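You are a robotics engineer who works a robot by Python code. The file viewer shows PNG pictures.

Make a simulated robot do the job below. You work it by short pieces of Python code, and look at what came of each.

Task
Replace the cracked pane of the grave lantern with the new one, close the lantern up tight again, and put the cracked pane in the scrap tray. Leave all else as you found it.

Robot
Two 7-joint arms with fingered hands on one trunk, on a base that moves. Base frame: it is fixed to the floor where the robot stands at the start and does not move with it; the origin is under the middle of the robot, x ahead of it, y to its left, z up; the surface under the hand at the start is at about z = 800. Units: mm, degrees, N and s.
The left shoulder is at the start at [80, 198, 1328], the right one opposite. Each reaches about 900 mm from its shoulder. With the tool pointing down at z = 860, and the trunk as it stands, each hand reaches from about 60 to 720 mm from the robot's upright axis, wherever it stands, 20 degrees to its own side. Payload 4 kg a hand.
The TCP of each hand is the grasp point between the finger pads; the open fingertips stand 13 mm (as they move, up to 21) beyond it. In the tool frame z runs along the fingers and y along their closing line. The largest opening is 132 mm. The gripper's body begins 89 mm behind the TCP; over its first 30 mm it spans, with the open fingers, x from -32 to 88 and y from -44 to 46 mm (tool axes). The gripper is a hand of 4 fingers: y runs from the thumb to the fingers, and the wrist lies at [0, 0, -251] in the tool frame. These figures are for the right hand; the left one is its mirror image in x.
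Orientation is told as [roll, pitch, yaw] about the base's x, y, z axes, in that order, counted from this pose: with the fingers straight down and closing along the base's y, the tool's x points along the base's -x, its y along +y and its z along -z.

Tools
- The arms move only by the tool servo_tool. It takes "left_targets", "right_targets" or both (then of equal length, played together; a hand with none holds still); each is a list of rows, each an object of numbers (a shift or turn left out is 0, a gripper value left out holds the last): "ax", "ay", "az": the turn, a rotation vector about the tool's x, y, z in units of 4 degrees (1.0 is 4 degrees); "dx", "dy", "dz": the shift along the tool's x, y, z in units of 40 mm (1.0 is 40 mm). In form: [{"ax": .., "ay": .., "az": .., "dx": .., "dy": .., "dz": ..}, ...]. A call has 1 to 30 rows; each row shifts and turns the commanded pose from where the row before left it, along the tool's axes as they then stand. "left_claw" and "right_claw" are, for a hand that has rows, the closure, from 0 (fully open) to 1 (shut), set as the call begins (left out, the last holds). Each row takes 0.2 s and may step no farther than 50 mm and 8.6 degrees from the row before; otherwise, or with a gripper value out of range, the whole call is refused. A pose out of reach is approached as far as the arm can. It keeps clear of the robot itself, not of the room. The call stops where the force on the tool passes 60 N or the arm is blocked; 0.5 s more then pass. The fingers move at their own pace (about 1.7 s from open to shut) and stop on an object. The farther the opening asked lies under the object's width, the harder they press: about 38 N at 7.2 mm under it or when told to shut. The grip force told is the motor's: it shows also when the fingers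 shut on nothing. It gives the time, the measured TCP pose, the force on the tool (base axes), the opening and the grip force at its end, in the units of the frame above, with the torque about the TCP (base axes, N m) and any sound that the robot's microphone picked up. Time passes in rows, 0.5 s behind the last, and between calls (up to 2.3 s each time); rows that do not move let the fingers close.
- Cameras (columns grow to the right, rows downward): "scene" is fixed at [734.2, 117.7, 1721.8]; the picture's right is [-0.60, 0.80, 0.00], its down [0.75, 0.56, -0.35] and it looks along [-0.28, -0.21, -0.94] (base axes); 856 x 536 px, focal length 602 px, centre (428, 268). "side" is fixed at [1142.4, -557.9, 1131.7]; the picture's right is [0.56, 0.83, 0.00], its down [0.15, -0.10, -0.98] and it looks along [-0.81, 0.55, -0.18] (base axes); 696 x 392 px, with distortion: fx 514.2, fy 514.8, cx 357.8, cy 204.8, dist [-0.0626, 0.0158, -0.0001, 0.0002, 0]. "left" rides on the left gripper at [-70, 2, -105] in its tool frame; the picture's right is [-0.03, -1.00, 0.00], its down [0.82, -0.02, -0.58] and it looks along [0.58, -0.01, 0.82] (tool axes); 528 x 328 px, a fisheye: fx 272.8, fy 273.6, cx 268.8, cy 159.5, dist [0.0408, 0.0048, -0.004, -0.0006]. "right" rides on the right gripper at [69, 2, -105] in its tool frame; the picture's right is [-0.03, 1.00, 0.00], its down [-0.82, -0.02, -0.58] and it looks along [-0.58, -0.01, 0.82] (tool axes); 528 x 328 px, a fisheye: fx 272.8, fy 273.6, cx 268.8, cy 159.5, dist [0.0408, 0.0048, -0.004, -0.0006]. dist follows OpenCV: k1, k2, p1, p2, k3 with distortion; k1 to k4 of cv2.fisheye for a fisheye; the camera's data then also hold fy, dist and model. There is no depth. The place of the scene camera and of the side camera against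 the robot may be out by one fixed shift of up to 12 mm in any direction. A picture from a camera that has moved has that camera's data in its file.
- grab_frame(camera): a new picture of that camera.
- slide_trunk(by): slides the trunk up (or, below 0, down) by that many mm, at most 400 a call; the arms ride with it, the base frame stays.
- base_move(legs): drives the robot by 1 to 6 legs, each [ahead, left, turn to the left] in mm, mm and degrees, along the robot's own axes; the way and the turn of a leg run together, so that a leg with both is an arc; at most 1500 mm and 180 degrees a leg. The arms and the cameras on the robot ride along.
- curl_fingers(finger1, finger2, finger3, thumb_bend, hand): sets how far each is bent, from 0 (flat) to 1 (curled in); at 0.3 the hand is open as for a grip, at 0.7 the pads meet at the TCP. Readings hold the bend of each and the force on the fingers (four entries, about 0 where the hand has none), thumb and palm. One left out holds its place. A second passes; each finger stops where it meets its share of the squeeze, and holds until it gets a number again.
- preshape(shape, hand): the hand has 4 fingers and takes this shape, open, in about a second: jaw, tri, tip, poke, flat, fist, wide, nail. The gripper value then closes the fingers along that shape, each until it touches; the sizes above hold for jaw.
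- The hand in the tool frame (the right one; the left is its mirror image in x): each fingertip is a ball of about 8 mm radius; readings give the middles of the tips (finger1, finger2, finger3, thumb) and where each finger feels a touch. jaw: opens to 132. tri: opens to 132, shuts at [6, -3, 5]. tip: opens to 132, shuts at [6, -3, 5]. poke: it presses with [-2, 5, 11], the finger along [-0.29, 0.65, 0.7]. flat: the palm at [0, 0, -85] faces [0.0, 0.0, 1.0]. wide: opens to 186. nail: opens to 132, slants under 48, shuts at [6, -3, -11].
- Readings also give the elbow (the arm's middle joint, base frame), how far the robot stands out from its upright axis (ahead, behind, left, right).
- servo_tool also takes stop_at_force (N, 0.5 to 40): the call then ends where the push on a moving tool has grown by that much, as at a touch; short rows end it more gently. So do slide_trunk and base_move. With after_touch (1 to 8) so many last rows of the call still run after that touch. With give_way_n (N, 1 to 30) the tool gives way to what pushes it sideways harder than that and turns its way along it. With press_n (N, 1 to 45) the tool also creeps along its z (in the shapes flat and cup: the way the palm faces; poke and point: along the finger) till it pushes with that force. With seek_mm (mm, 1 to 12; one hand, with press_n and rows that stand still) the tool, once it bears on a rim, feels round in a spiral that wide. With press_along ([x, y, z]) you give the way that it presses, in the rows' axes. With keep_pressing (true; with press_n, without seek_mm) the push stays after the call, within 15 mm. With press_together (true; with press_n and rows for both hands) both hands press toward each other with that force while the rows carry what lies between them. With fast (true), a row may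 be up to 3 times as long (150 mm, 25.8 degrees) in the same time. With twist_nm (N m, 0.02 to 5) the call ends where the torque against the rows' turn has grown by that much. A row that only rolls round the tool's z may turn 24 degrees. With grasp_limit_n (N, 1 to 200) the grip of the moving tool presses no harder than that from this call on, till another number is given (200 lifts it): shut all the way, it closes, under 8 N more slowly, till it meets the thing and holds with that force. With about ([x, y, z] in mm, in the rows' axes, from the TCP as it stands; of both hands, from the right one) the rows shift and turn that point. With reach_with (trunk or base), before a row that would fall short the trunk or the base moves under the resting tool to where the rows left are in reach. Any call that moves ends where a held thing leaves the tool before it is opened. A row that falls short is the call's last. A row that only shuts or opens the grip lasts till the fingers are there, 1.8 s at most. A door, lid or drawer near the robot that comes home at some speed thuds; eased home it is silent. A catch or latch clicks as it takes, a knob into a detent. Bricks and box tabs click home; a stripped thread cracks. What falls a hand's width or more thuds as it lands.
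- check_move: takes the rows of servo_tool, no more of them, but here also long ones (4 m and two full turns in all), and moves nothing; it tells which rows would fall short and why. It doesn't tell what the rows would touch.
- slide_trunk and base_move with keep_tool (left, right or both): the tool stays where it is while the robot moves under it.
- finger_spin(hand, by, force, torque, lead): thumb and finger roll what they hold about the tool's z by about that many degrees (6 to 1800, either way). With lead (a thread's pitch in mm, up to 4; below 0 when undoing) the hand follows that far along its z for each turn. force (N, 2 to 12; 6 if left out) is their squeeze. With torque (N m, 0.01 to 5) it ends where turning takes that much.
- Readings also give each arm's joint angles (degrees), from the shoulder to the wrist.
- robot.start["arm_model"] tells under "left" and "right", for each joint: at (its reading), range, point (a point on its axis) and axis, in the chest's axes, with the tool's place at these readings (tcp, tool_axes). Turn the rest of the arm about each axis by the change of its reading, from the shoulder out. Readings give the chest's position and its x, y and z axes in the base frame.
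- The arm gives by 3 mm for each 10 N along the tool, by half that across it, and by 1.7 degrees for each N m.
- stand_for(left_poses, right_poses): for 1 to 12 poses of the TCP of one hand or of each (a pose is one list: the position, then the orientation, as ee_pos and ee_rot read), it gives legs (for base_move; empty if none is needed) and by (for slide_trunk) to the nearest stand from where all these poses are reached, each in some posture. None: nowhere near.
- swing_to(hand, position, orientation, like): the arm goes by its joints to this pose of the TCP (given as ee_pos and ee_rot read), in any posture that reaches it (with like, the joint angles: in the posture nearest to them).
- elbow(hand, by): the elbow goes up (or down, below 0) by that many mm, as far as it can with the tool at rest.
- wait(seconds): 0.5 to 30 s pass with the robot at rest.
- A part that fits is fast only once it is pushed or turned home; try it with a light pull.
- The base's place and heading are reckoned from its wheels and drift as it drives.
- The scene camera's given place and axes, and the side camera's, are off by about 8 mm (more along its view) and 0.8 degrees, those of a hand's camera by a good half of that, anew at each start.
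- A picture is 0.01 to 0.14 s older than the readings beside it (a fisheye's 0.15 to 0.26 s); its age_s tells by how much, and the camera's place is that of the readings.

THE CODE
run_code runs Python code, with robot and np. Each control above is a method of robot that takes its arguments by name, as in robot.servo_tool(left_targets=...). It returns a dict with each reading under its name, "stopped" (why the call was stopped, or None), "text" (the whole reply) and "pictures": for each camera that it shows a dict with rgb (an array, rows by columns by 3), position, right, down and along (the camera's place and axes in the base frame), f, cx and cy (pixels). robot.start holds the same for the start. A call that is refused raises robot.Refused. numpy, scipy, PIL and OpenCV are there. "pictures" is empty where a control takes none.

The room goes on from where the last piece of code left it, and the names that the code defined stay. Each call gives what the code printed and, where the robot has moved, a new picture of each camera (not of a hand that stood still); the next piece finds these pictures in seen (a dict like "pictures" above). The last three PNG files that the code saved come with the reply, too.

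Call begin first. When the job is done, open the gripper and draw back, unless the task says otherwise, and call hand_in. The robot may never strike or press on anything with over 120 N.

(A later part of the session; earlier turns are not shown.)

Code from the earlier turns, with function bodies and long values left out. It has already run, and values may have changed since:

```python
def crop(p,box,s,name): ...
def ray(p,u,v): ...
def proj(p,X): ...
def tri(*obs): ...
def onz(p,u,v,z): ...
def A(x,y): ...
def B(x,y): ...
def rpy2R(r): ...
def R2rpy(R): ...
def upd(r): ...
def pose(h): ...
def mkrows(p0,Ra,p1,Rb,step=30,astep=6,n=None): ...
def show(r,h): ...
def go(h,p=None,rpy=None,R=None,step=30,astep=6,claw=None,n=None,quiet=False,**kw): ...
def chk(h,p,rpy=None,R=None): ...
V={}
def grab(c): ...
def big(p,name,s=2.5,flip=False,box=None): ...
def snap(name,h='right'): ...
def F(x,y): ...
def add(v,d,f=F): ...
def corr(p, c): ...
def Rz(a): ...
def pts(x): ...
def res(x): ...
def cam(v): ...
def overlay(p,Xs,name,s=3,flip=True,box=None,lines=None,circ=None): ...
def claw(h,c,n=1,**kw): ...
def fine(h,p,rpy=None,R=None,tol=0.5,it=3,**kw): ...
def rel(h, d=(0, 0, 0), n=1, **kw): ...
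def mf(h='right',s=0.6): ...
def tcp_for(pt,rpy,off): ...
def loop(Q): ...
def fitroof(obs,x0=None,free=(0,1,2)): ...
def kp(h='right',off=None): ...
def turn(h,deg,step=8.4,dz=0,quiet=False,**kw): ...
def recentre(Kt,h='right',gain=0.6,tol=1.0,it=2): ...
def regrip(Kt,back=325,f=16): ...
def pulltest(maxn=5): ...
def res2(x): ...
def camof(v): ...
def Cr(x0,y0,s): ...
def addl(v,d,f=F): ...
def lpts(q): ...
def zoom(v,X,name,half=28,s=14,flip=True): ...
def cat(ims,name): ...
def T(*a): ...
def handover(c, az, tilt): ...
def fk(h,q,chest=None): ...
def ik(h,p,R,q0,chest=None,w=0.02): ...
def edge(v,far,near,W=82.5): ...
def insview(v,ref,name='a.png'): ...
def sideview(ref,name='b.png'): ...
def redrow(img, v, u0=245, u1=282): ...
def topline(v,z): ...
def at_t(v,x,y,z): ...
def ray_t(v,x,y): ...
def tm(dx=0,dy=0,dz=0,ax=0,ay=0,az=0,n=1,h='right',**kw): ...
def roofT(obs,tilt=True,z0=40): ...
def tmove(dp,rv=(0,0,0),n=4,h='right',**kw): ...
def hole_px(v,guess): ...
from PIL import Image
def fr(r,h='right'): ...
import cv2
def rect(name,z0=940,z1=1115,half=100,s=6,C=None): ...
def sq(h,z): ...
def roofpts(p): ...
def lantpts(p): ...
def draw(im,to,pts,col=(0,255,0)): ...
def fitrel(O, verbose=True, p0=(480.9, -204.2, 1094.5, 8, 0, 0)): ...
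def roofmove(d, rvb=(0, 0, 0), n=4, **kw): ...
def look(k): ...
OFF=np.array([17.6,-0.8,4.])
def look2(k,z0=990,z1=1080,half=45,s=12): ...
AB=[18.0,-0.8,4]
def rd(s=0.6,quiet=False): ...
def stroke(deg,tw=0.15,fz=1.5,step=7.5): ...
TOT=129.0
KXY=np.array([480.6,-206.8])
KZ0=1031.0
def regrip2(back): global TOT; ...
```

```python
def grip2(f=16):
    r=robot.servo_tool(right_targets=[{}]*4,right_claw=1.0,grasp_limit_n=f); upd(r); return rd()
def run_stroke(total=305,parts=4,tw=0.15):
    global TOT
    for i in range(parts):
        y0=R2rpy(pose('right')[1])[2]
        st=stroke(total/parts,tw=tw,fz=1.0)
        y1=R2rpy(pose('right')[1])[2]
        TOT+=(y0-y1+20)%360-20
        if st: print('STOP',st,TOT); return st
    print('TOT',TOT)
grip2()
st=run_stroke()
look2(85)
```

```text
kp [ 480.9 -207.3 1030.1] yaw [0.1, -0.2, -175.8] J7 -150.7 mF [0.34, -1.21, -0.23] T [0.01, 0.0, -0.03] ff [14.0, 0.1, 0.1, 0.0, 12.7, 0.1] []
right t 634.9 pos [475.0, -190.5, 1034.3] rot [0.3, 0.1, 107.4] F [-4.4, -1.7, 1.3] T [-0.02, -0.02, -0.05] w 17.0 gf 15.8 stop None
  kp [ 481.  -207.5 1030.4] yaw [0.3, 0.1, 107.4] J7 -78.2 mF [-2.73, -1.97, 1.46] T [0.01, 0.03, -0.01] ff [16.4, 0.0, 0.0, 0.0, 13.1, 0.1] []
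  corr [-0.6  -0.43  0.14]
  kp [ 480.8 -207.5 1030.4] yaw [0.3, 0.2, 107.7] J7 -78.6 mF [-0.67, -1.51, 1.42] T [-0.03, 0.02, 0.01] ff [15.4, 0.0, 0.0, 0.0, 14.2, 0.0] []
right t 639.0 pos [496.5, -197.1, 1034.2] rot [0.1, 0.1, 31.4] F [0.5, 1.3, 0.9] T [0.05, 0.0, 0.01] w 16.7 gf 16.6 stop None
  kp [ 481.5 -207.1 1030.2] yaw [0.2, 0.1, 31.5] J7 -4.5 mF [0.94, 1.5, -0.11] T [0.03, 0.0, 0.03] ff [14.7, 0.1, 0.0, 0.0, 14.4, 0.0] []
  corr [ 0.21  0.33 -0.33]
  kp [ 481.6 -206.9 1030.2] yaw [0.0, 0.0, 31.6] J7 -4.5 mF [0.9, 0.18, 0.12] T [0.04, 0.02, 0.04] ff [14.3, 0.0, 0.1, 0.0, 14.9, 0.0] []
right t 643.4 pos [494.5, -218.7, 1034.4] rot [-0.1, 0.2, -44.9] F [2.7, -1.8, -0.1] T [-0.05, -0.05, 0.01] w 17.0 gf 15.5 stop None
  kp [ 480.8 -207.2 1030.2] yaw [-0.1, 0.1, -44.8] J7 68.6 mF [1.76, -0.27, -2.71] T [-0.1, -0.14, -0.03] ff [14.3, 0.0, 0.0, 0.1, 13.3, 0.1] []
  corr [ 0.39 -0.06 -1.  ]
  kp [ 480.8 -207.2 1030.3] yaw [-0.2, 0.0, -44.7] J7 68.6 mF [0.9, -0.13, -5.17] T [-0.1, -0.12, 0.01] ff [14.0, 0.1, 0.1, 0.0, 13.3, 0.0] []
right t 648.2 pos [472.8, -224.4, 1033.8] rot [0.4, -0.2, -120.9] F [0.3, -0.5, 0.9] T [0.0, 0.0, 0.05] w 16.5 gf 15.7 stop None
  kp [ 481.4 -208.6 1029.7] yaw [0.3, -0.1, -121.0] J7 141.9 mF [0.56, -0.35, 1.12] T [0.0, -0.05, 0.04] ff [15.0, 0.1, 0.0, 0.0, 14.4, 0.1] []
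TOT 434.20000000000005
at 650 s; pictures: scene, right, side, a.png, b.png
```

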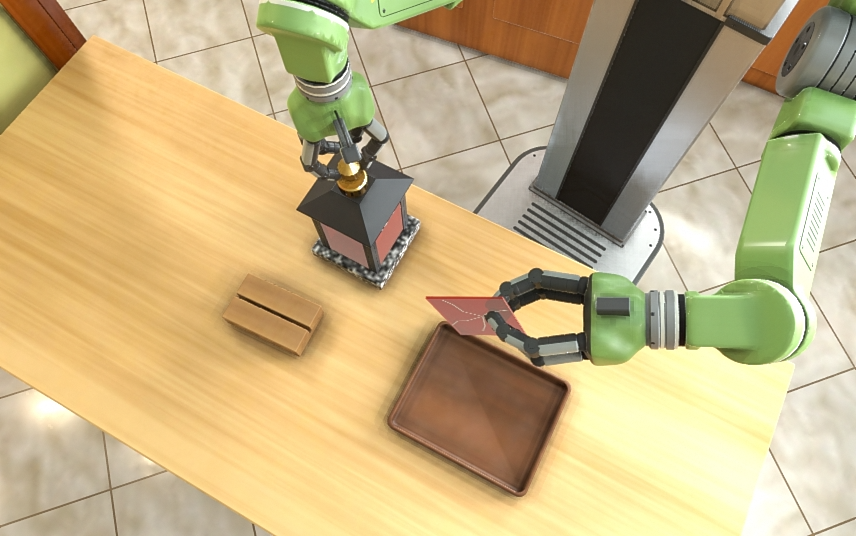

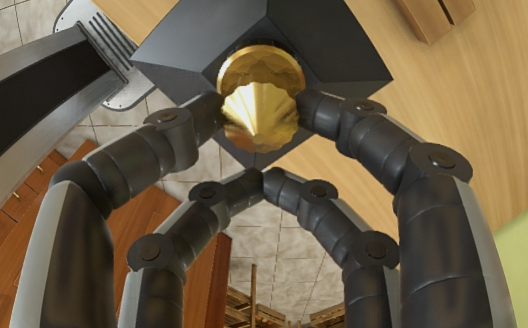

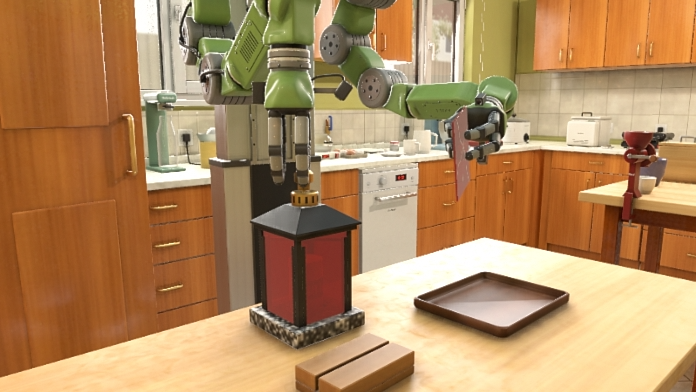

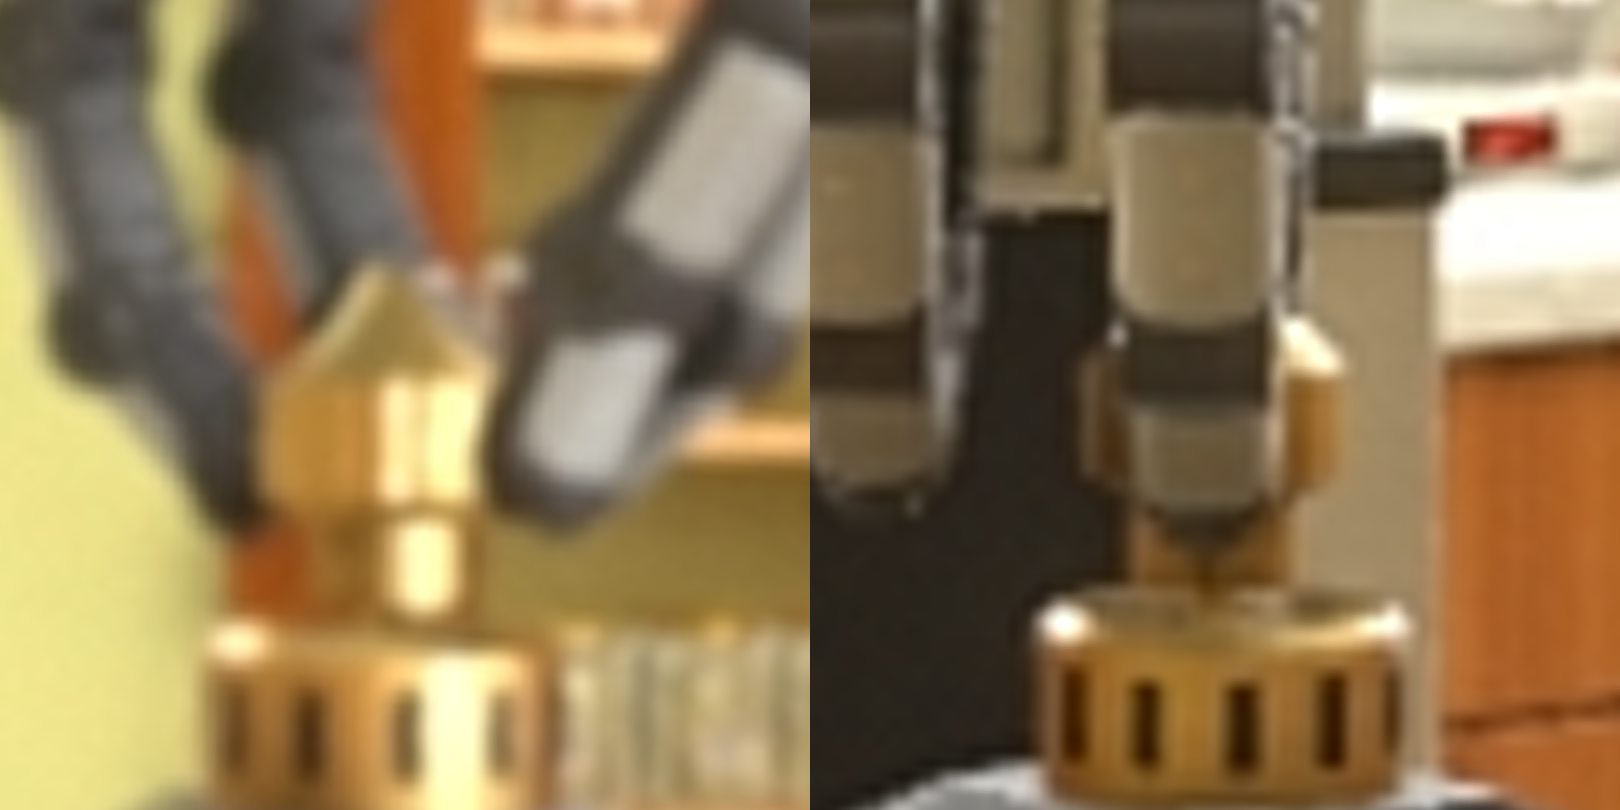

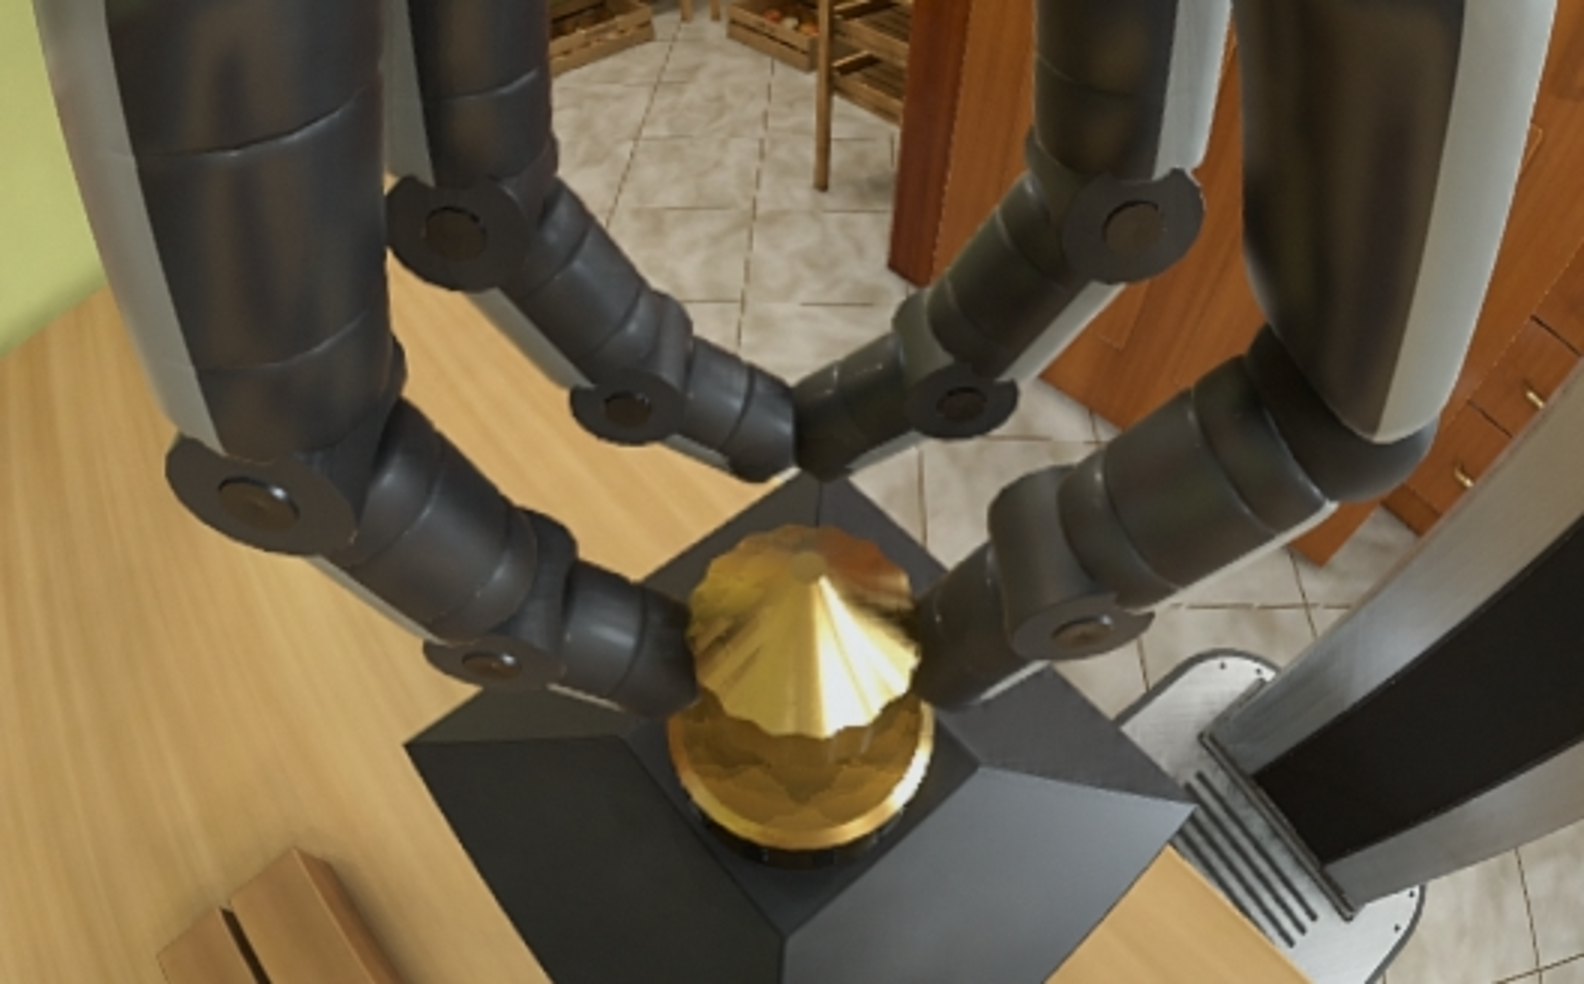

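```python
def run_stroke(total=305,parts=4,tw=0.15,fz=2.0):
    global TOT
    for i in range(parts):
        y0=R2rpy(pose('right')[1])[2]
        st=stroke(total/parts,tw=tw,fz=fz)
        y1=R2rpy(pose('right')[1])[2]
        TOT+=(y0-y1+20)%360-20
        if st: print('STOP',st,TOT); return st
    print('TOT',TOT)
KXY=np.array([481.0,-207.2])
for k in range(2):
    regrip2(305); grip2()
    st=run_stroke()
    if st: break
look2(86)
```

```text
before grip [ 481.5 -208.  1029.9] [0.1, -0.1, -176.0] [1.6, -30.6, 92.9, 45.8, 127.2, 138.2, -148.3]
  kp [ 480.9 -206.4 1028.6] yaw [0.0, -0.1, -176.0] J7 -148.3 mF [0.05, -0.47, -0.16] T [-0.02, 0.02, 0.02] ff [14.3, 0.1, 0.1, 0.0, 13.9, 0.0] []
right t 666.2 pos [476.2, -189.9, 1032.8] rot [0.0, 0.1, 108.1] F [-0.5, -0.3, -0.5] T [0.01, 0.0, 0.03] w 16.1 gf 16.1 stop None
  kp [ 482.6 -206.8 1028.8] yaw [0.0, 0.1, 108.1] J7 -78.8 mF [0.67, -1.11, -0.02] T [0.01, 0.03, 0.04] ff [14.8, 0.1, 0.1, 0.0, 15.0, 0.0] []
  corr [ 0.15 -0.24 -0.61]
  kp [ 482.5 -206.8 1028.8] yaw [0.0, 0.1, 108.1] J7 -78.9 mF [0.65, -1.44, 0.19] T [0.0, -0.02, -0.01] ff [14.9, 0.0, 0.0, 0.0, 15.1, 0.0] []
right t 670.5 pos [494.7, -196.2, 1032.0] rot [0.1, 0.0, 31.5] F [1.3, -0.6, -1.2] T [0.02, -0.03, 0.07] w 16.1 gf 15.7 stop None
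  kp [ 479.8 -206.2 1028. ] yaw [0.1, 0.1, 31.5] J7 -4.5 mF [0.5, -0.66, 0.13] T [0.02, -0.06, 0.06] ff [14.4, 0.0, 0.0, 0.1, 15.6, 0.0] []
  corr [ 0.11 -0.15 -0.56]
  kp [ 479.8 -206.2 1027.7] yaw [0.0, 0.1, 31.6] J7 -4.4 mF [0.86, -1.15, 1.54] T [-0.05, 0.05, 0.07] ff [14.6, 0.0, 0.0, 0.1, 15.9, 0.1] []
right t 674.7 pos [494.4, -218.5, 1031.6] rot [-0.2, -0.3, -44.8] F [-3.9, 0.0, 0.1] T [0.01, 0.01, 0.09] w 16.2 gf 15.8 stop None
  kp [ 481.1 -206.4 1027.5] yaw [-0.2, 0.0, -44.5] J7 68.0 mF [-3.15, 0.32, -0.16] T [0.03, -0.02, 0.03] ff [14.3, 0.1, 0.0, 0.0, 16.4, 0.0] []
  corr [-0.69  0.07 -0.65]
  kp [ 480.9 -206.4 1027.7] yaw [-0.1, -0.1, -44.4] J7 67.8 mF [-2.01, 0.91, 0.23] T [-0.01, -0.02, 0.02] ff [15.1, 0.1, 0.1, 0.0, 15.2, 0.0] []
right t 678.7 pos [472.8, -223.9, 1031.6] rot [-0.2, 0.0, -120.8] F [-0.8, 0.7, 1.7] T [0.07, 0.0, 0.04] w 14.8 gf 16.1 stop None
  kp [ 481.2 -206.4 1027.8] yaw [-0.2, -0.1, -120.8] J7 138.8 mF [-0.02, 1.99, 0.12] T [-0.02, 0.09, 0.03] ff [14.1, 0.0, 0.0, 0.1, 14.8, 0.0] []
  corr [-0.    0.44 -0.56]
  kp [ 481.3 -206.4 1027.8] yaw [-0.2, -0.1, -120.8] J7 138.8 mF [-0.21, 2.01, 0.12] T [-0.05, 0.05, 0.06] ff [14.0, 0.1, 0.0, 0.0, 15.4, 0.0] []
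TOT 739.0000000000001
before grip [ 480.2 -207.6 1028.9] [0.2, -0.1, -175.7] [1.8, -30.8, 93.6, 45.4, 127.0, 138.4, -149.0]
  kp [ 480.1 -207.3 1028.2] yaw [0.2, -0.2, -175.6] J7 -149.0 mF [0.05, 0.34, -0.37] T [0.01, 0.05, 0.04] ff [13.2, 0.0, 0.0, 0.1, 13.9, 0.0] []
right t 698.7 pos [474.3, -189.8, 1032.6] rot [0.1, 0.1, 107.9] F [-3.5, 2.7, 0.3] T [0.03, 0.08, 0.01] w 16.1 gf 16.0 stop None
  kp [ 480.7 -206.7 1028.5] yaw [0.1, 0.0, 107.9] J7 -78.3 mF [-3.86, 2.86, 0.05] T [0.03, 0.05, -0.03] ff [15.5, 0.0, 0.0, 0.0, 13.3, 0.0] []
  corr [-0.85  0.63 -0.58]
  kp [ 480.4 -206.8 1028.5] yaw [0.0, 0.1, 108.0] J7 -78.3 mF [-1.37, 2.87, 0.29] T [0.01, 0.04, 0.04] ff [14.4, 0.0, 0.1, 0.0, 14.7, 0.0] []
right t 703.2 pos [496.6, -196.9, 1031.2] rot [-0.3, 0.3, 31.5] F [1.5, 3.2, 0.2] T [0.07, -0.01, 0.01] w 16.1 gf 16.1 stop None
  kp [ 481.6 -207.1 1027.3] yaw [-0.1, 0.2, 31.4] J7 -5.4 mF [1.53, 3.44, -0.63] T [0.03, -0.05, 0.02] ff [15.7, 0.0, 0.1, 0.0, 13.7, 0.0] []
  corr [ 0.34  0.76 -0.79]
  kp [ 481.6 -206.9 1027.1] yaw [-0.4, 0.3, 31.5] J7 -5.3 mF [2.23, 1.86, 1.47] T [0.01, 0.02, 0.0] ff [15.0, 0.1, 0.0, 0.1, 14.8, 0.0] []
right t 707.8 pos [494.1, -219.2, 1031.1] rot [-0.2, 0.2, -44.6] F [2.5, -0.4, 0.2] T [-0.02, -0.03, 0.01] w 16.1 gf 15.5 stop None
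  kp [ 480.9 -207.3 1027.1] yaw [-0.2, 0.1, -44.6] J7 67.7 mF [3.88, -0.22, -0.17] T [0.01, -0.06, 0.0] ff [16.1, 0.1, 0.0, 0.0, 13.6, 0.0] []
  corr [ 0.85 -0.05 -0.65]
  kp [ 481.1 -207.3 1026.9] yaw [-0.3, 0.2, -44.3] J7 67.5 mF [1.86, -0.46, 1.59] T [0.01, 0.0, -0.01] ff [15.6, 0.0, 0.1, 0.1, 14.6, 0.0] []
right t 712.4 pos [472.8, -223.9, 1029.2] rot [0.1, 0.3, -120.9] F [0.0, -0.6, 4.7] T [0.08, -0.02, -0.01] w 16.7 gf 16.2 stop None
  kp [ 481.5 -207.7 1025.3] yaw [0.0, 0.2, -120.8] J7 142.8 mF [0.96, -0.15, 4.48] T [0.07, 0.0, -0.1] ff [16.2, 0.1, 0.0, 0.1, 15.5, 0.0] []
  corr [ 0.21 -0.03  0.74]
  kp [ 481.2 -207.2 1026.1] yaw [0.0, 0.1, -120.6] J7 142.4 mF [-1.45, -0.41, 0.4] T [0.0, 0.05, -0.02] ff [14.0, 0.1, 0.0, 0.0, 15.9, 0.0] []
TOT 1044.0
at 715 s; pictures: scene, right, side, a.png, b.png
```

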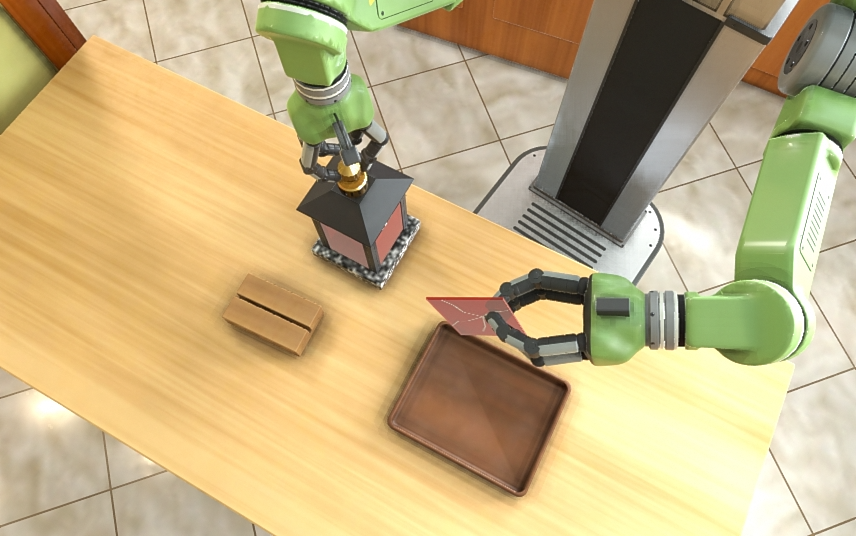

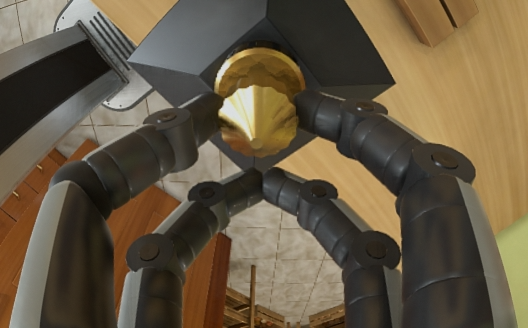

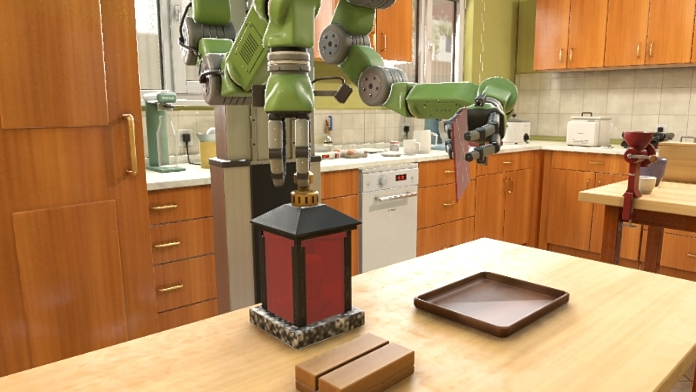

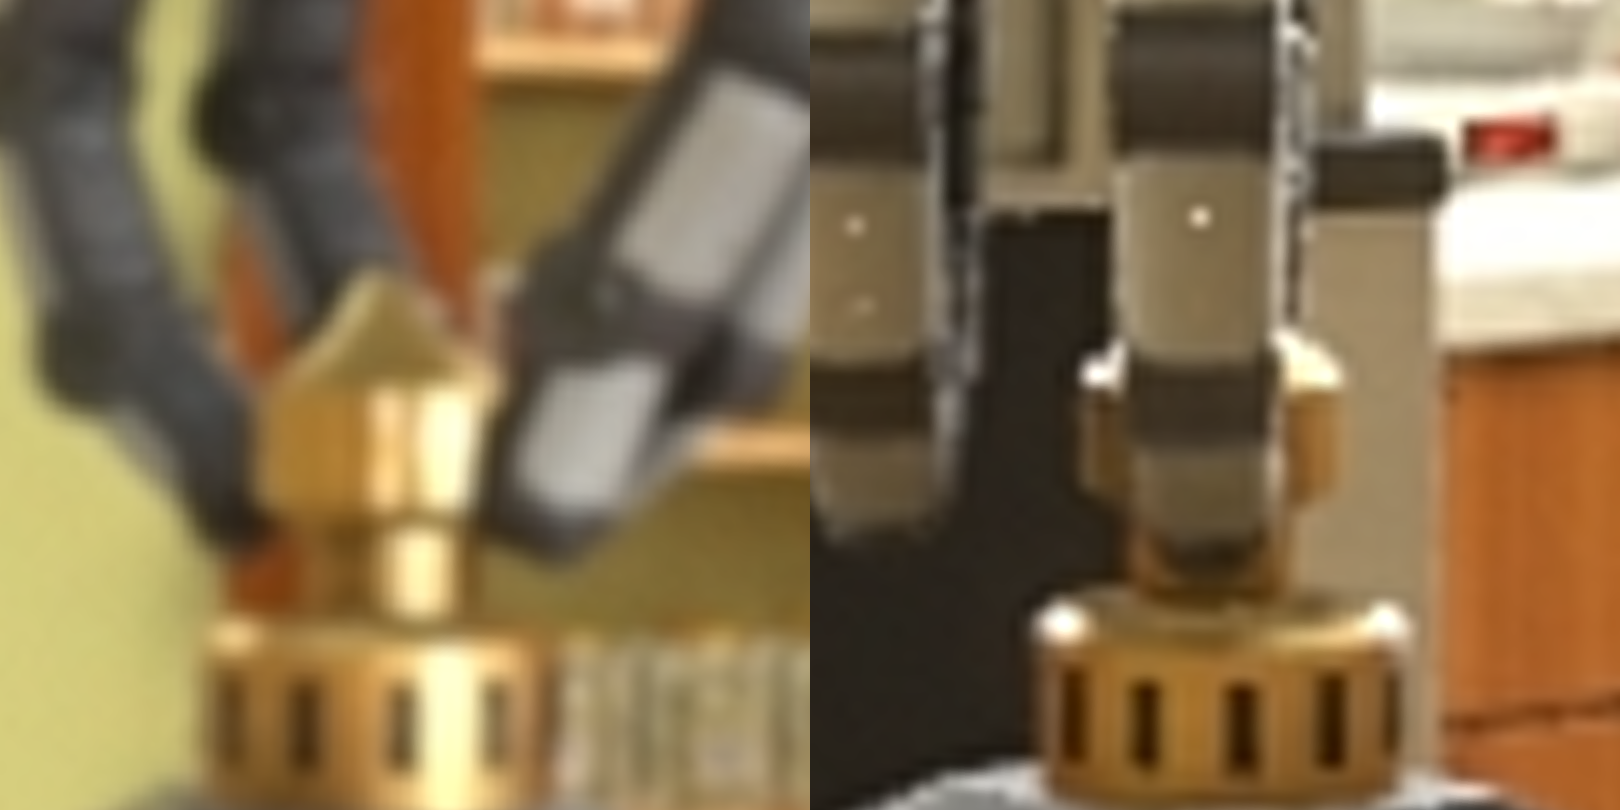

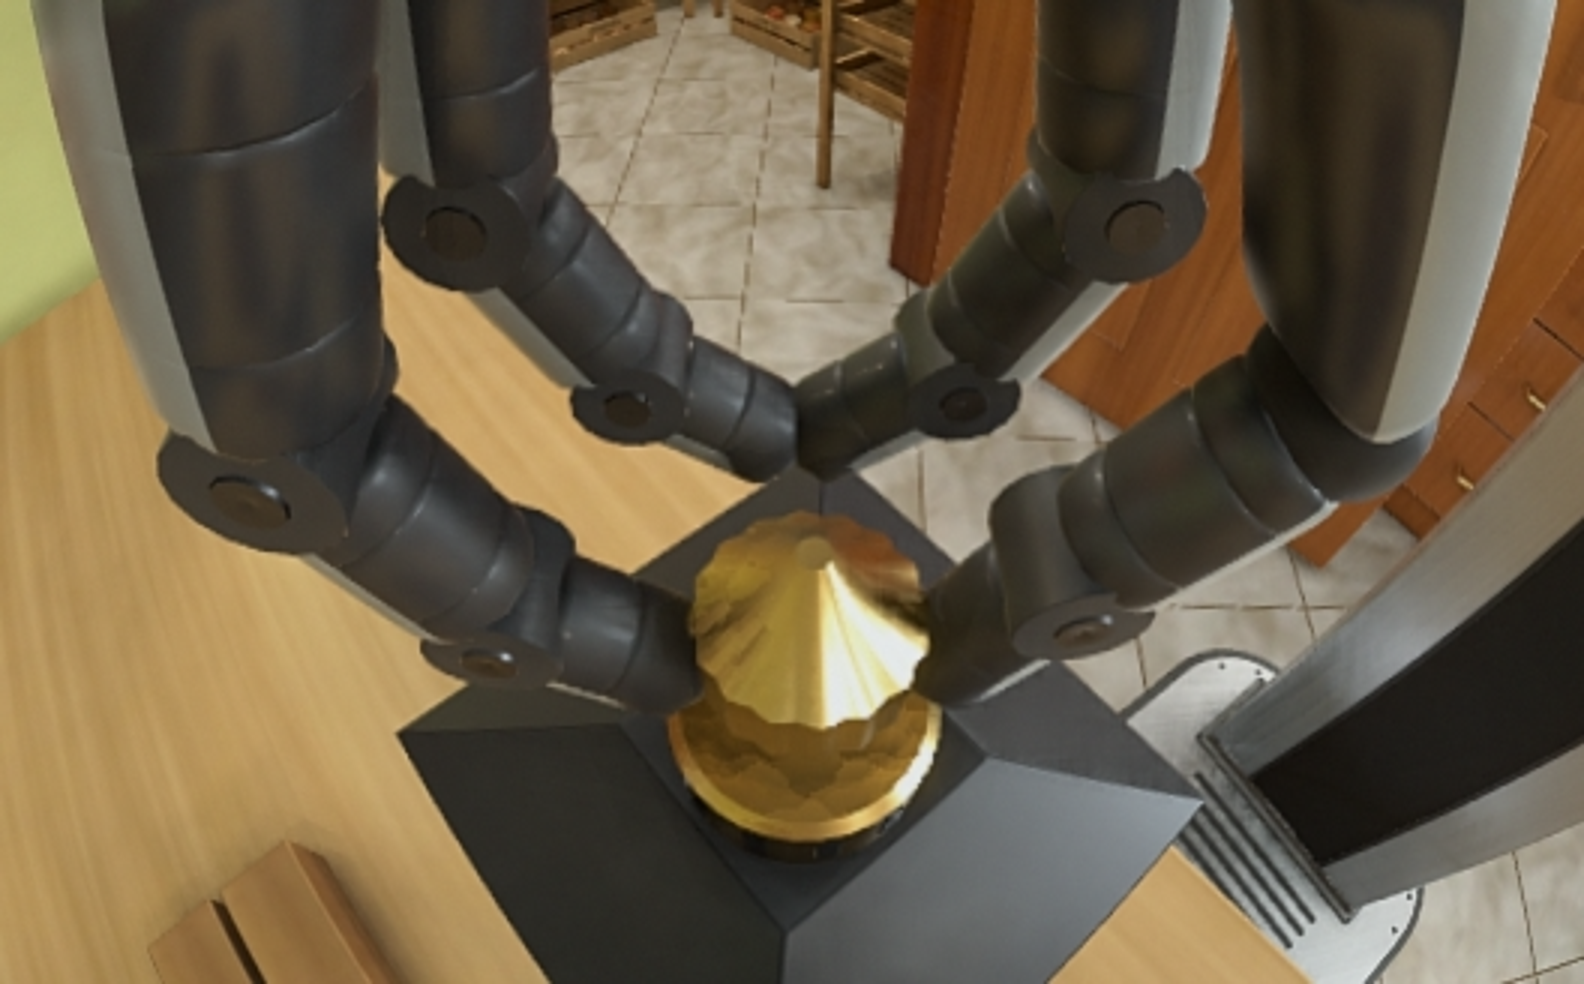

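```python
KZ0=1031.0+0.25*1044/360+0.3
regrip2(305)
def cmp_side(k):
    V['side%d'%k]=grab('side')
    a=cv2.resize(V['side']['rgb'][155:215,280:330],None,fx=14,fy=14,interpolation=cv2.INTER_CUBIC)
    b=cv2.resize(V['side%d'%k]['rgb'][155:215,280:330],None,fx=14,fy=14,interpolation=cv2.INTER_CUBIC)
    Image.fromarray(np.hstack([a,b])).save('/tmp/c.png')
cmp_side(87)
snap('r87','right'); big(V['r87'],'/tmp/a.png',3,True)
```

```text
before grip [ 482.4 -207.1 1027.6] [0.0, 0.1, -175.6] [1.7, -29.1, 89.7, 48.9, 125.3, 141.0, -150.8]
at 728 s; pictures: scene, right, side, c.png, a.png
```

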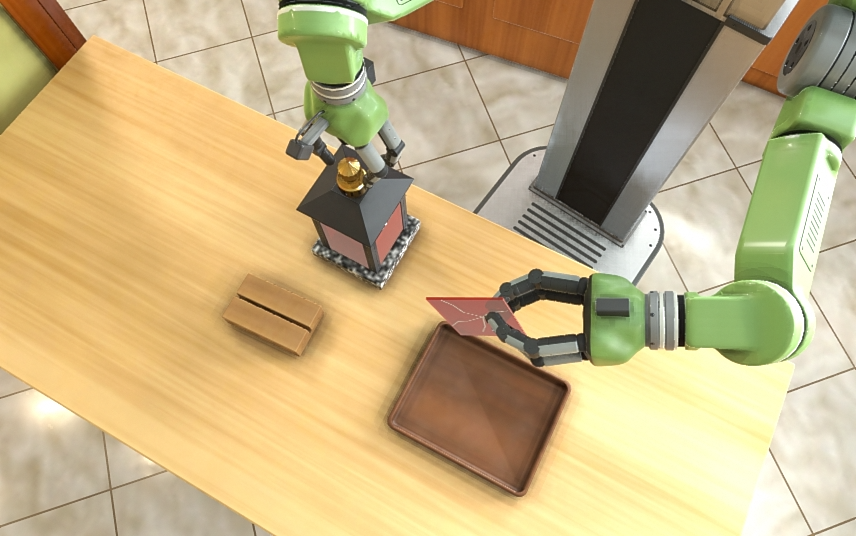

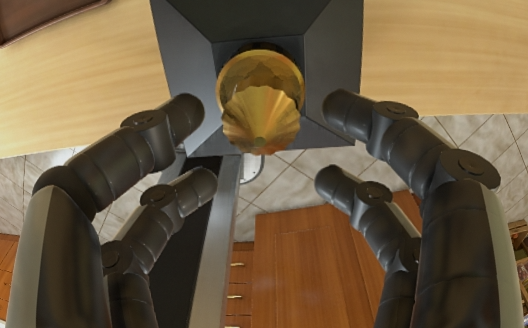

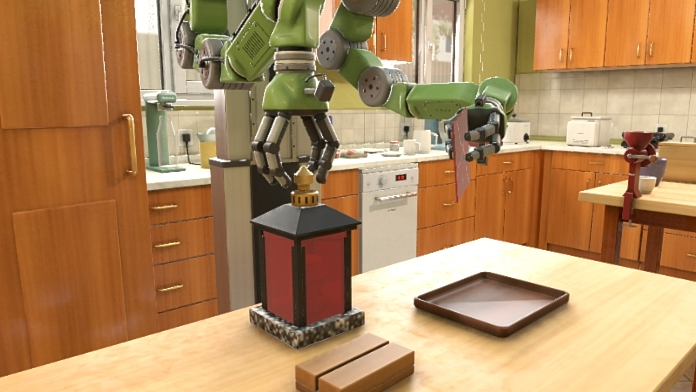

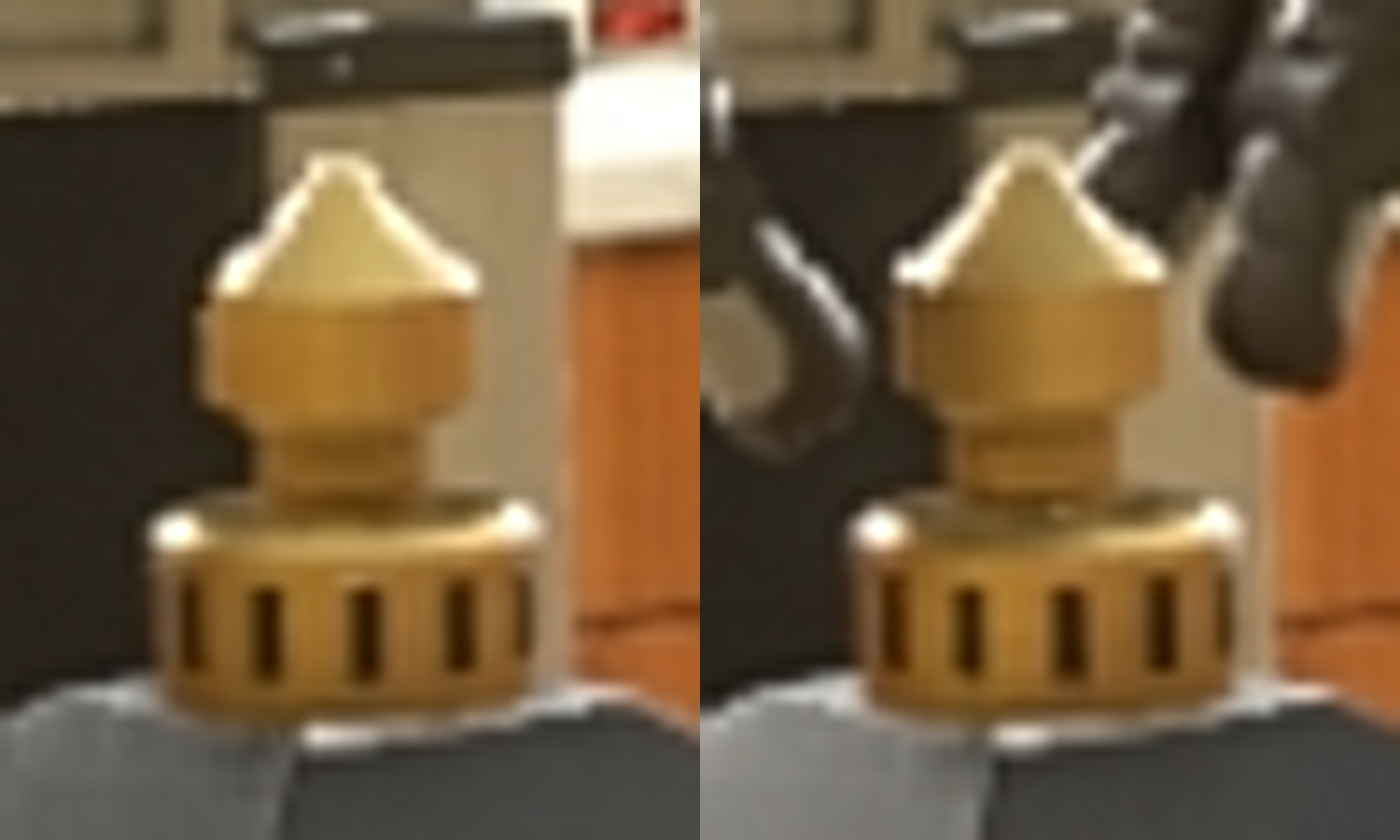

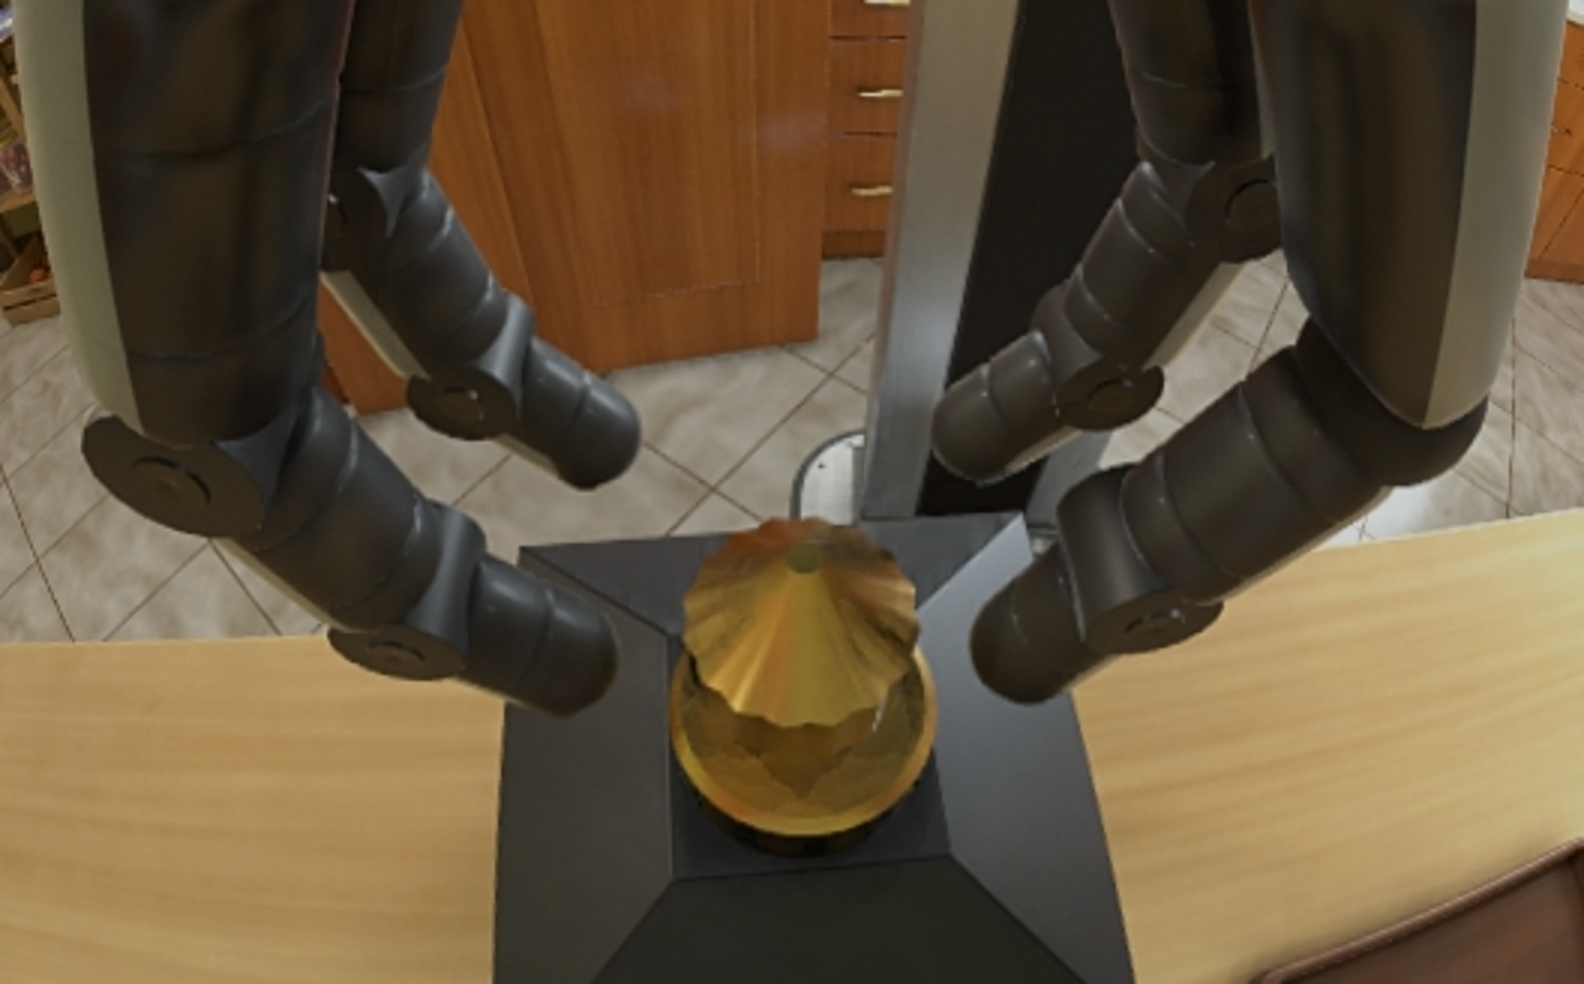

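```python
r=tm(-0.6,-0.2,0,n=2)
grip2(18)
def stroke(deg,tw=0.15,fz=1.5,step=5):
    r=turn('right',deg,step=step,dz=1.0*deg/360,about=AB,twist_nm=tw)
    extra=[l for l in r['text'].split('\n') if any(w in l.lower() for w in ['sound','heard','click','crack','thud'])]
    if extra: print(extra)
    st=r['stopped']
    r=rd()
    f=np.array(r['right_mean force'])
    d=np.array([0.22*f[0],0.22*f[1],0.3*(f[2]-fz)])
    if (np.hypot(f[0],f[1])>1.8 or abs(f[2]-fz)>2.5) and not st:
        d=np.clip(d,-1,1)
        p,R=pose('right'); dt=R.T@d
        r=robot.servo_tool(right_targets=[dict(dx=dt[0]/40,dy=dt[1]/40,dz=dt[2]/40)]); upd(r); print('  corr',d.round(2)); rd()
    return st
st=run_stroke(305,6,tw=0.13)
look2(88)
```

```text
right t 729.2 pos [463.1, -210.1, 1032.6] rot [0.0, 0.1, -175.6] F [-0.8, -0.8, -1.1] T [0.0, -0.04, 0.03] w 44.9 gf 0.0 stop None
  kp [ 480.9 -207.5 1028.1] yaw [0.0, 0.0, -175.5] J7 -152.3 mF [-0.23, 0.93, 0.15] T [0.03, 0.02, 0.04] ff [15.8, 0.1, 0.1, 0.0, 16.8, 0.0] []
right t 734.5 pos [468.4, -192.5, 1032.6] rot [0.3, -0.2, 133.6] F [-0.7, 2.1, 0.0] T [0.06, 0.02, 0.02] w 14.6 gf 17.8 stop None
  kp [ 481.4 -205.1 1028.5] yaw [0.3, -0.2, 133.6] J7 -104.9 mF [-1.17, 1.69, 0.17] T [0.03, -0.02, 0.03] ff [16.3, 0.1, 0.1, 0.0, 16.9, 0.0] []
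  corr [-0.26  0.37 -0.55]
  kp [ 481.  -205.  1028.3] yaw [0.2, -0.1, 133.7] J7 -104.8 mF [1.58, 1.28, 0.34] T [0.03, -0.03, 0.08] ff [15.9, 0.0, 0.1, 0.0, 18.0, 0.0] []
right t 739.4 pos [482.4, -188.5, 1032.0] rot [0.5, 0.0, 82.7] F [-0.9, 1.2, -0.1] T [0.12, -0.02, 0.02] w 14.9 gf 18.1 stop None
  kp [ 480.9 -206.6 1028.1] yaw [0.2, 0.1, 82.7] J7 -53.6 mF [-0.86, 1.83, 0.0] T [0.05, -0.02, 0.01] ff [17.6, 0.0, 0.0, 0.1, 16.2, 0.1] []
  corr [-0.19  0.4  -0.6 ]
  kp [ 481.  -206.6 1028. ] yaw [0.2, 0.1, 82.7] J7 -53.5 mF [-1.83, 1.86, 0.0] T [0.07, 0.0, -0.06] ff [18.0, 0.1, 0.0, 0.0, 16.1, 0.1] []
right t 744.0 pos [495.7, -198.0, 1031.7] rot [-0.2, 0.3, 31.9] F [3.4, 0.7, 1.4] T [0.02, 0.01, 0.1] w 14.7 gf 18.3 stop None
  kp [ 480.8 -208.1 1027.8] yaw [-0.2, 0.3, 31.9] J7 -4.9 mF [3.89, 0.39, 1.1] T [-0.01, 0.01, 0.08] ff [16.9, 0.0, 0.0, 0.0, 18.6, 0.0] []
  corr [ 0.86  0.09 -0.27]
  kp [ 481.  -208.1 1027.7] yaw [-0.1, 0.4, 32.2] J7 -5.1 mF [1.77, -0.23, 2.29] T [-0.01, 0.02, 0.04] ff [17.3, 0.0, 0.0, 0.1, 18.5, 0.0] []
right t 748.6 pos [497.6, -211.8, 1032.8] rot [-0.2, 0.2, -18.6] F [1.0, -1.7, -0.2] T [-0.03, 0.02, 0.02] w 14.7 gf 17.9 stop None
  kp [ 480.3 -206.9 1029.3] yaw [-0.2, 0.0, -18.4] J7 42.9 mF [0.77, -0.41, -2.92] T [-0.01, -0.11, 0.05] ff [16.7, 0.0, 0.0, 0.0, 16.8, 0.0] []
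  corr [ 0.17 -0.09 -1.  ]
  kp [ 480.2 -206.7 1029.4] yaw [-0.2, 0.2, -18.8] J7 43.4 mF [-2.2, -1.16, 0.29] T [-0.01, -0.1, 0.04] ff [15.6, 0.1, 0.1, 0.1, 17.8, 0.1] []
right t 752.9 pos [488.1, -223.2, 1032.0] rot [-0.3, -0.4, -69.5] F [-3.4, -2.3, -0.1] T [-0.07, -0.04, 0.08] w 14.5 gf 18.0 stop None
  kp [ 481.  -206.8 1027.8] yaw [-0.3, -0.4, -69.5] J7 92.8 mF [-3.62, -1.38, -0.23] T [-0.13, -0.01, 0.11] ff [15.1, 0.0, 0.0, 0.0, 19.0, 0.0] []
  corr [-0.8  -0.3  -0.67]
  kp [ 480.2 -207.8 1028. ] yaw [-0.1, -0.2, -69.6] J7 92.9 mF [0.93, -1.94, 3.2] T [0.06, 0.02, 0.0] ff [17.7, 0.0, 0.1, 0.0, 17.6, 0.0] []
right t 757.9 pos [473.4, -223.0, 1031.2] rot [-0.1, -0.1, -120.6] F [-0.4, -2.9, 3.7] T [0.08, -0.05, -0.01] w 14.8 gf 17.7 stop None
  kp [ 481.9 -207.1 1027.2] yaw [-0.1, -0.1, -120.6] J7 139.1 mF [0.39, -2.94, 3.51] T [0.04, -0.05, 0.03] ff [18.5, 0.0, 0.0, 0.1, 17.2, 0.1] []
  corr [ 0.09 -0.65  0.45]
  kp [ 481.7 -207.2 1027.3] yaw [-0.2, -0.1, -120.5] J7 138.8 mF [0.64, -1.26, 2.06] T [0.06, -0.05, 0.01] ff [18.5, 0.0, 0.0, 0.0, 17.1, 0.1] []
TOT 1349.0000000000002
at 761 s; pictures: scene, right, side, a.png, b.png
```

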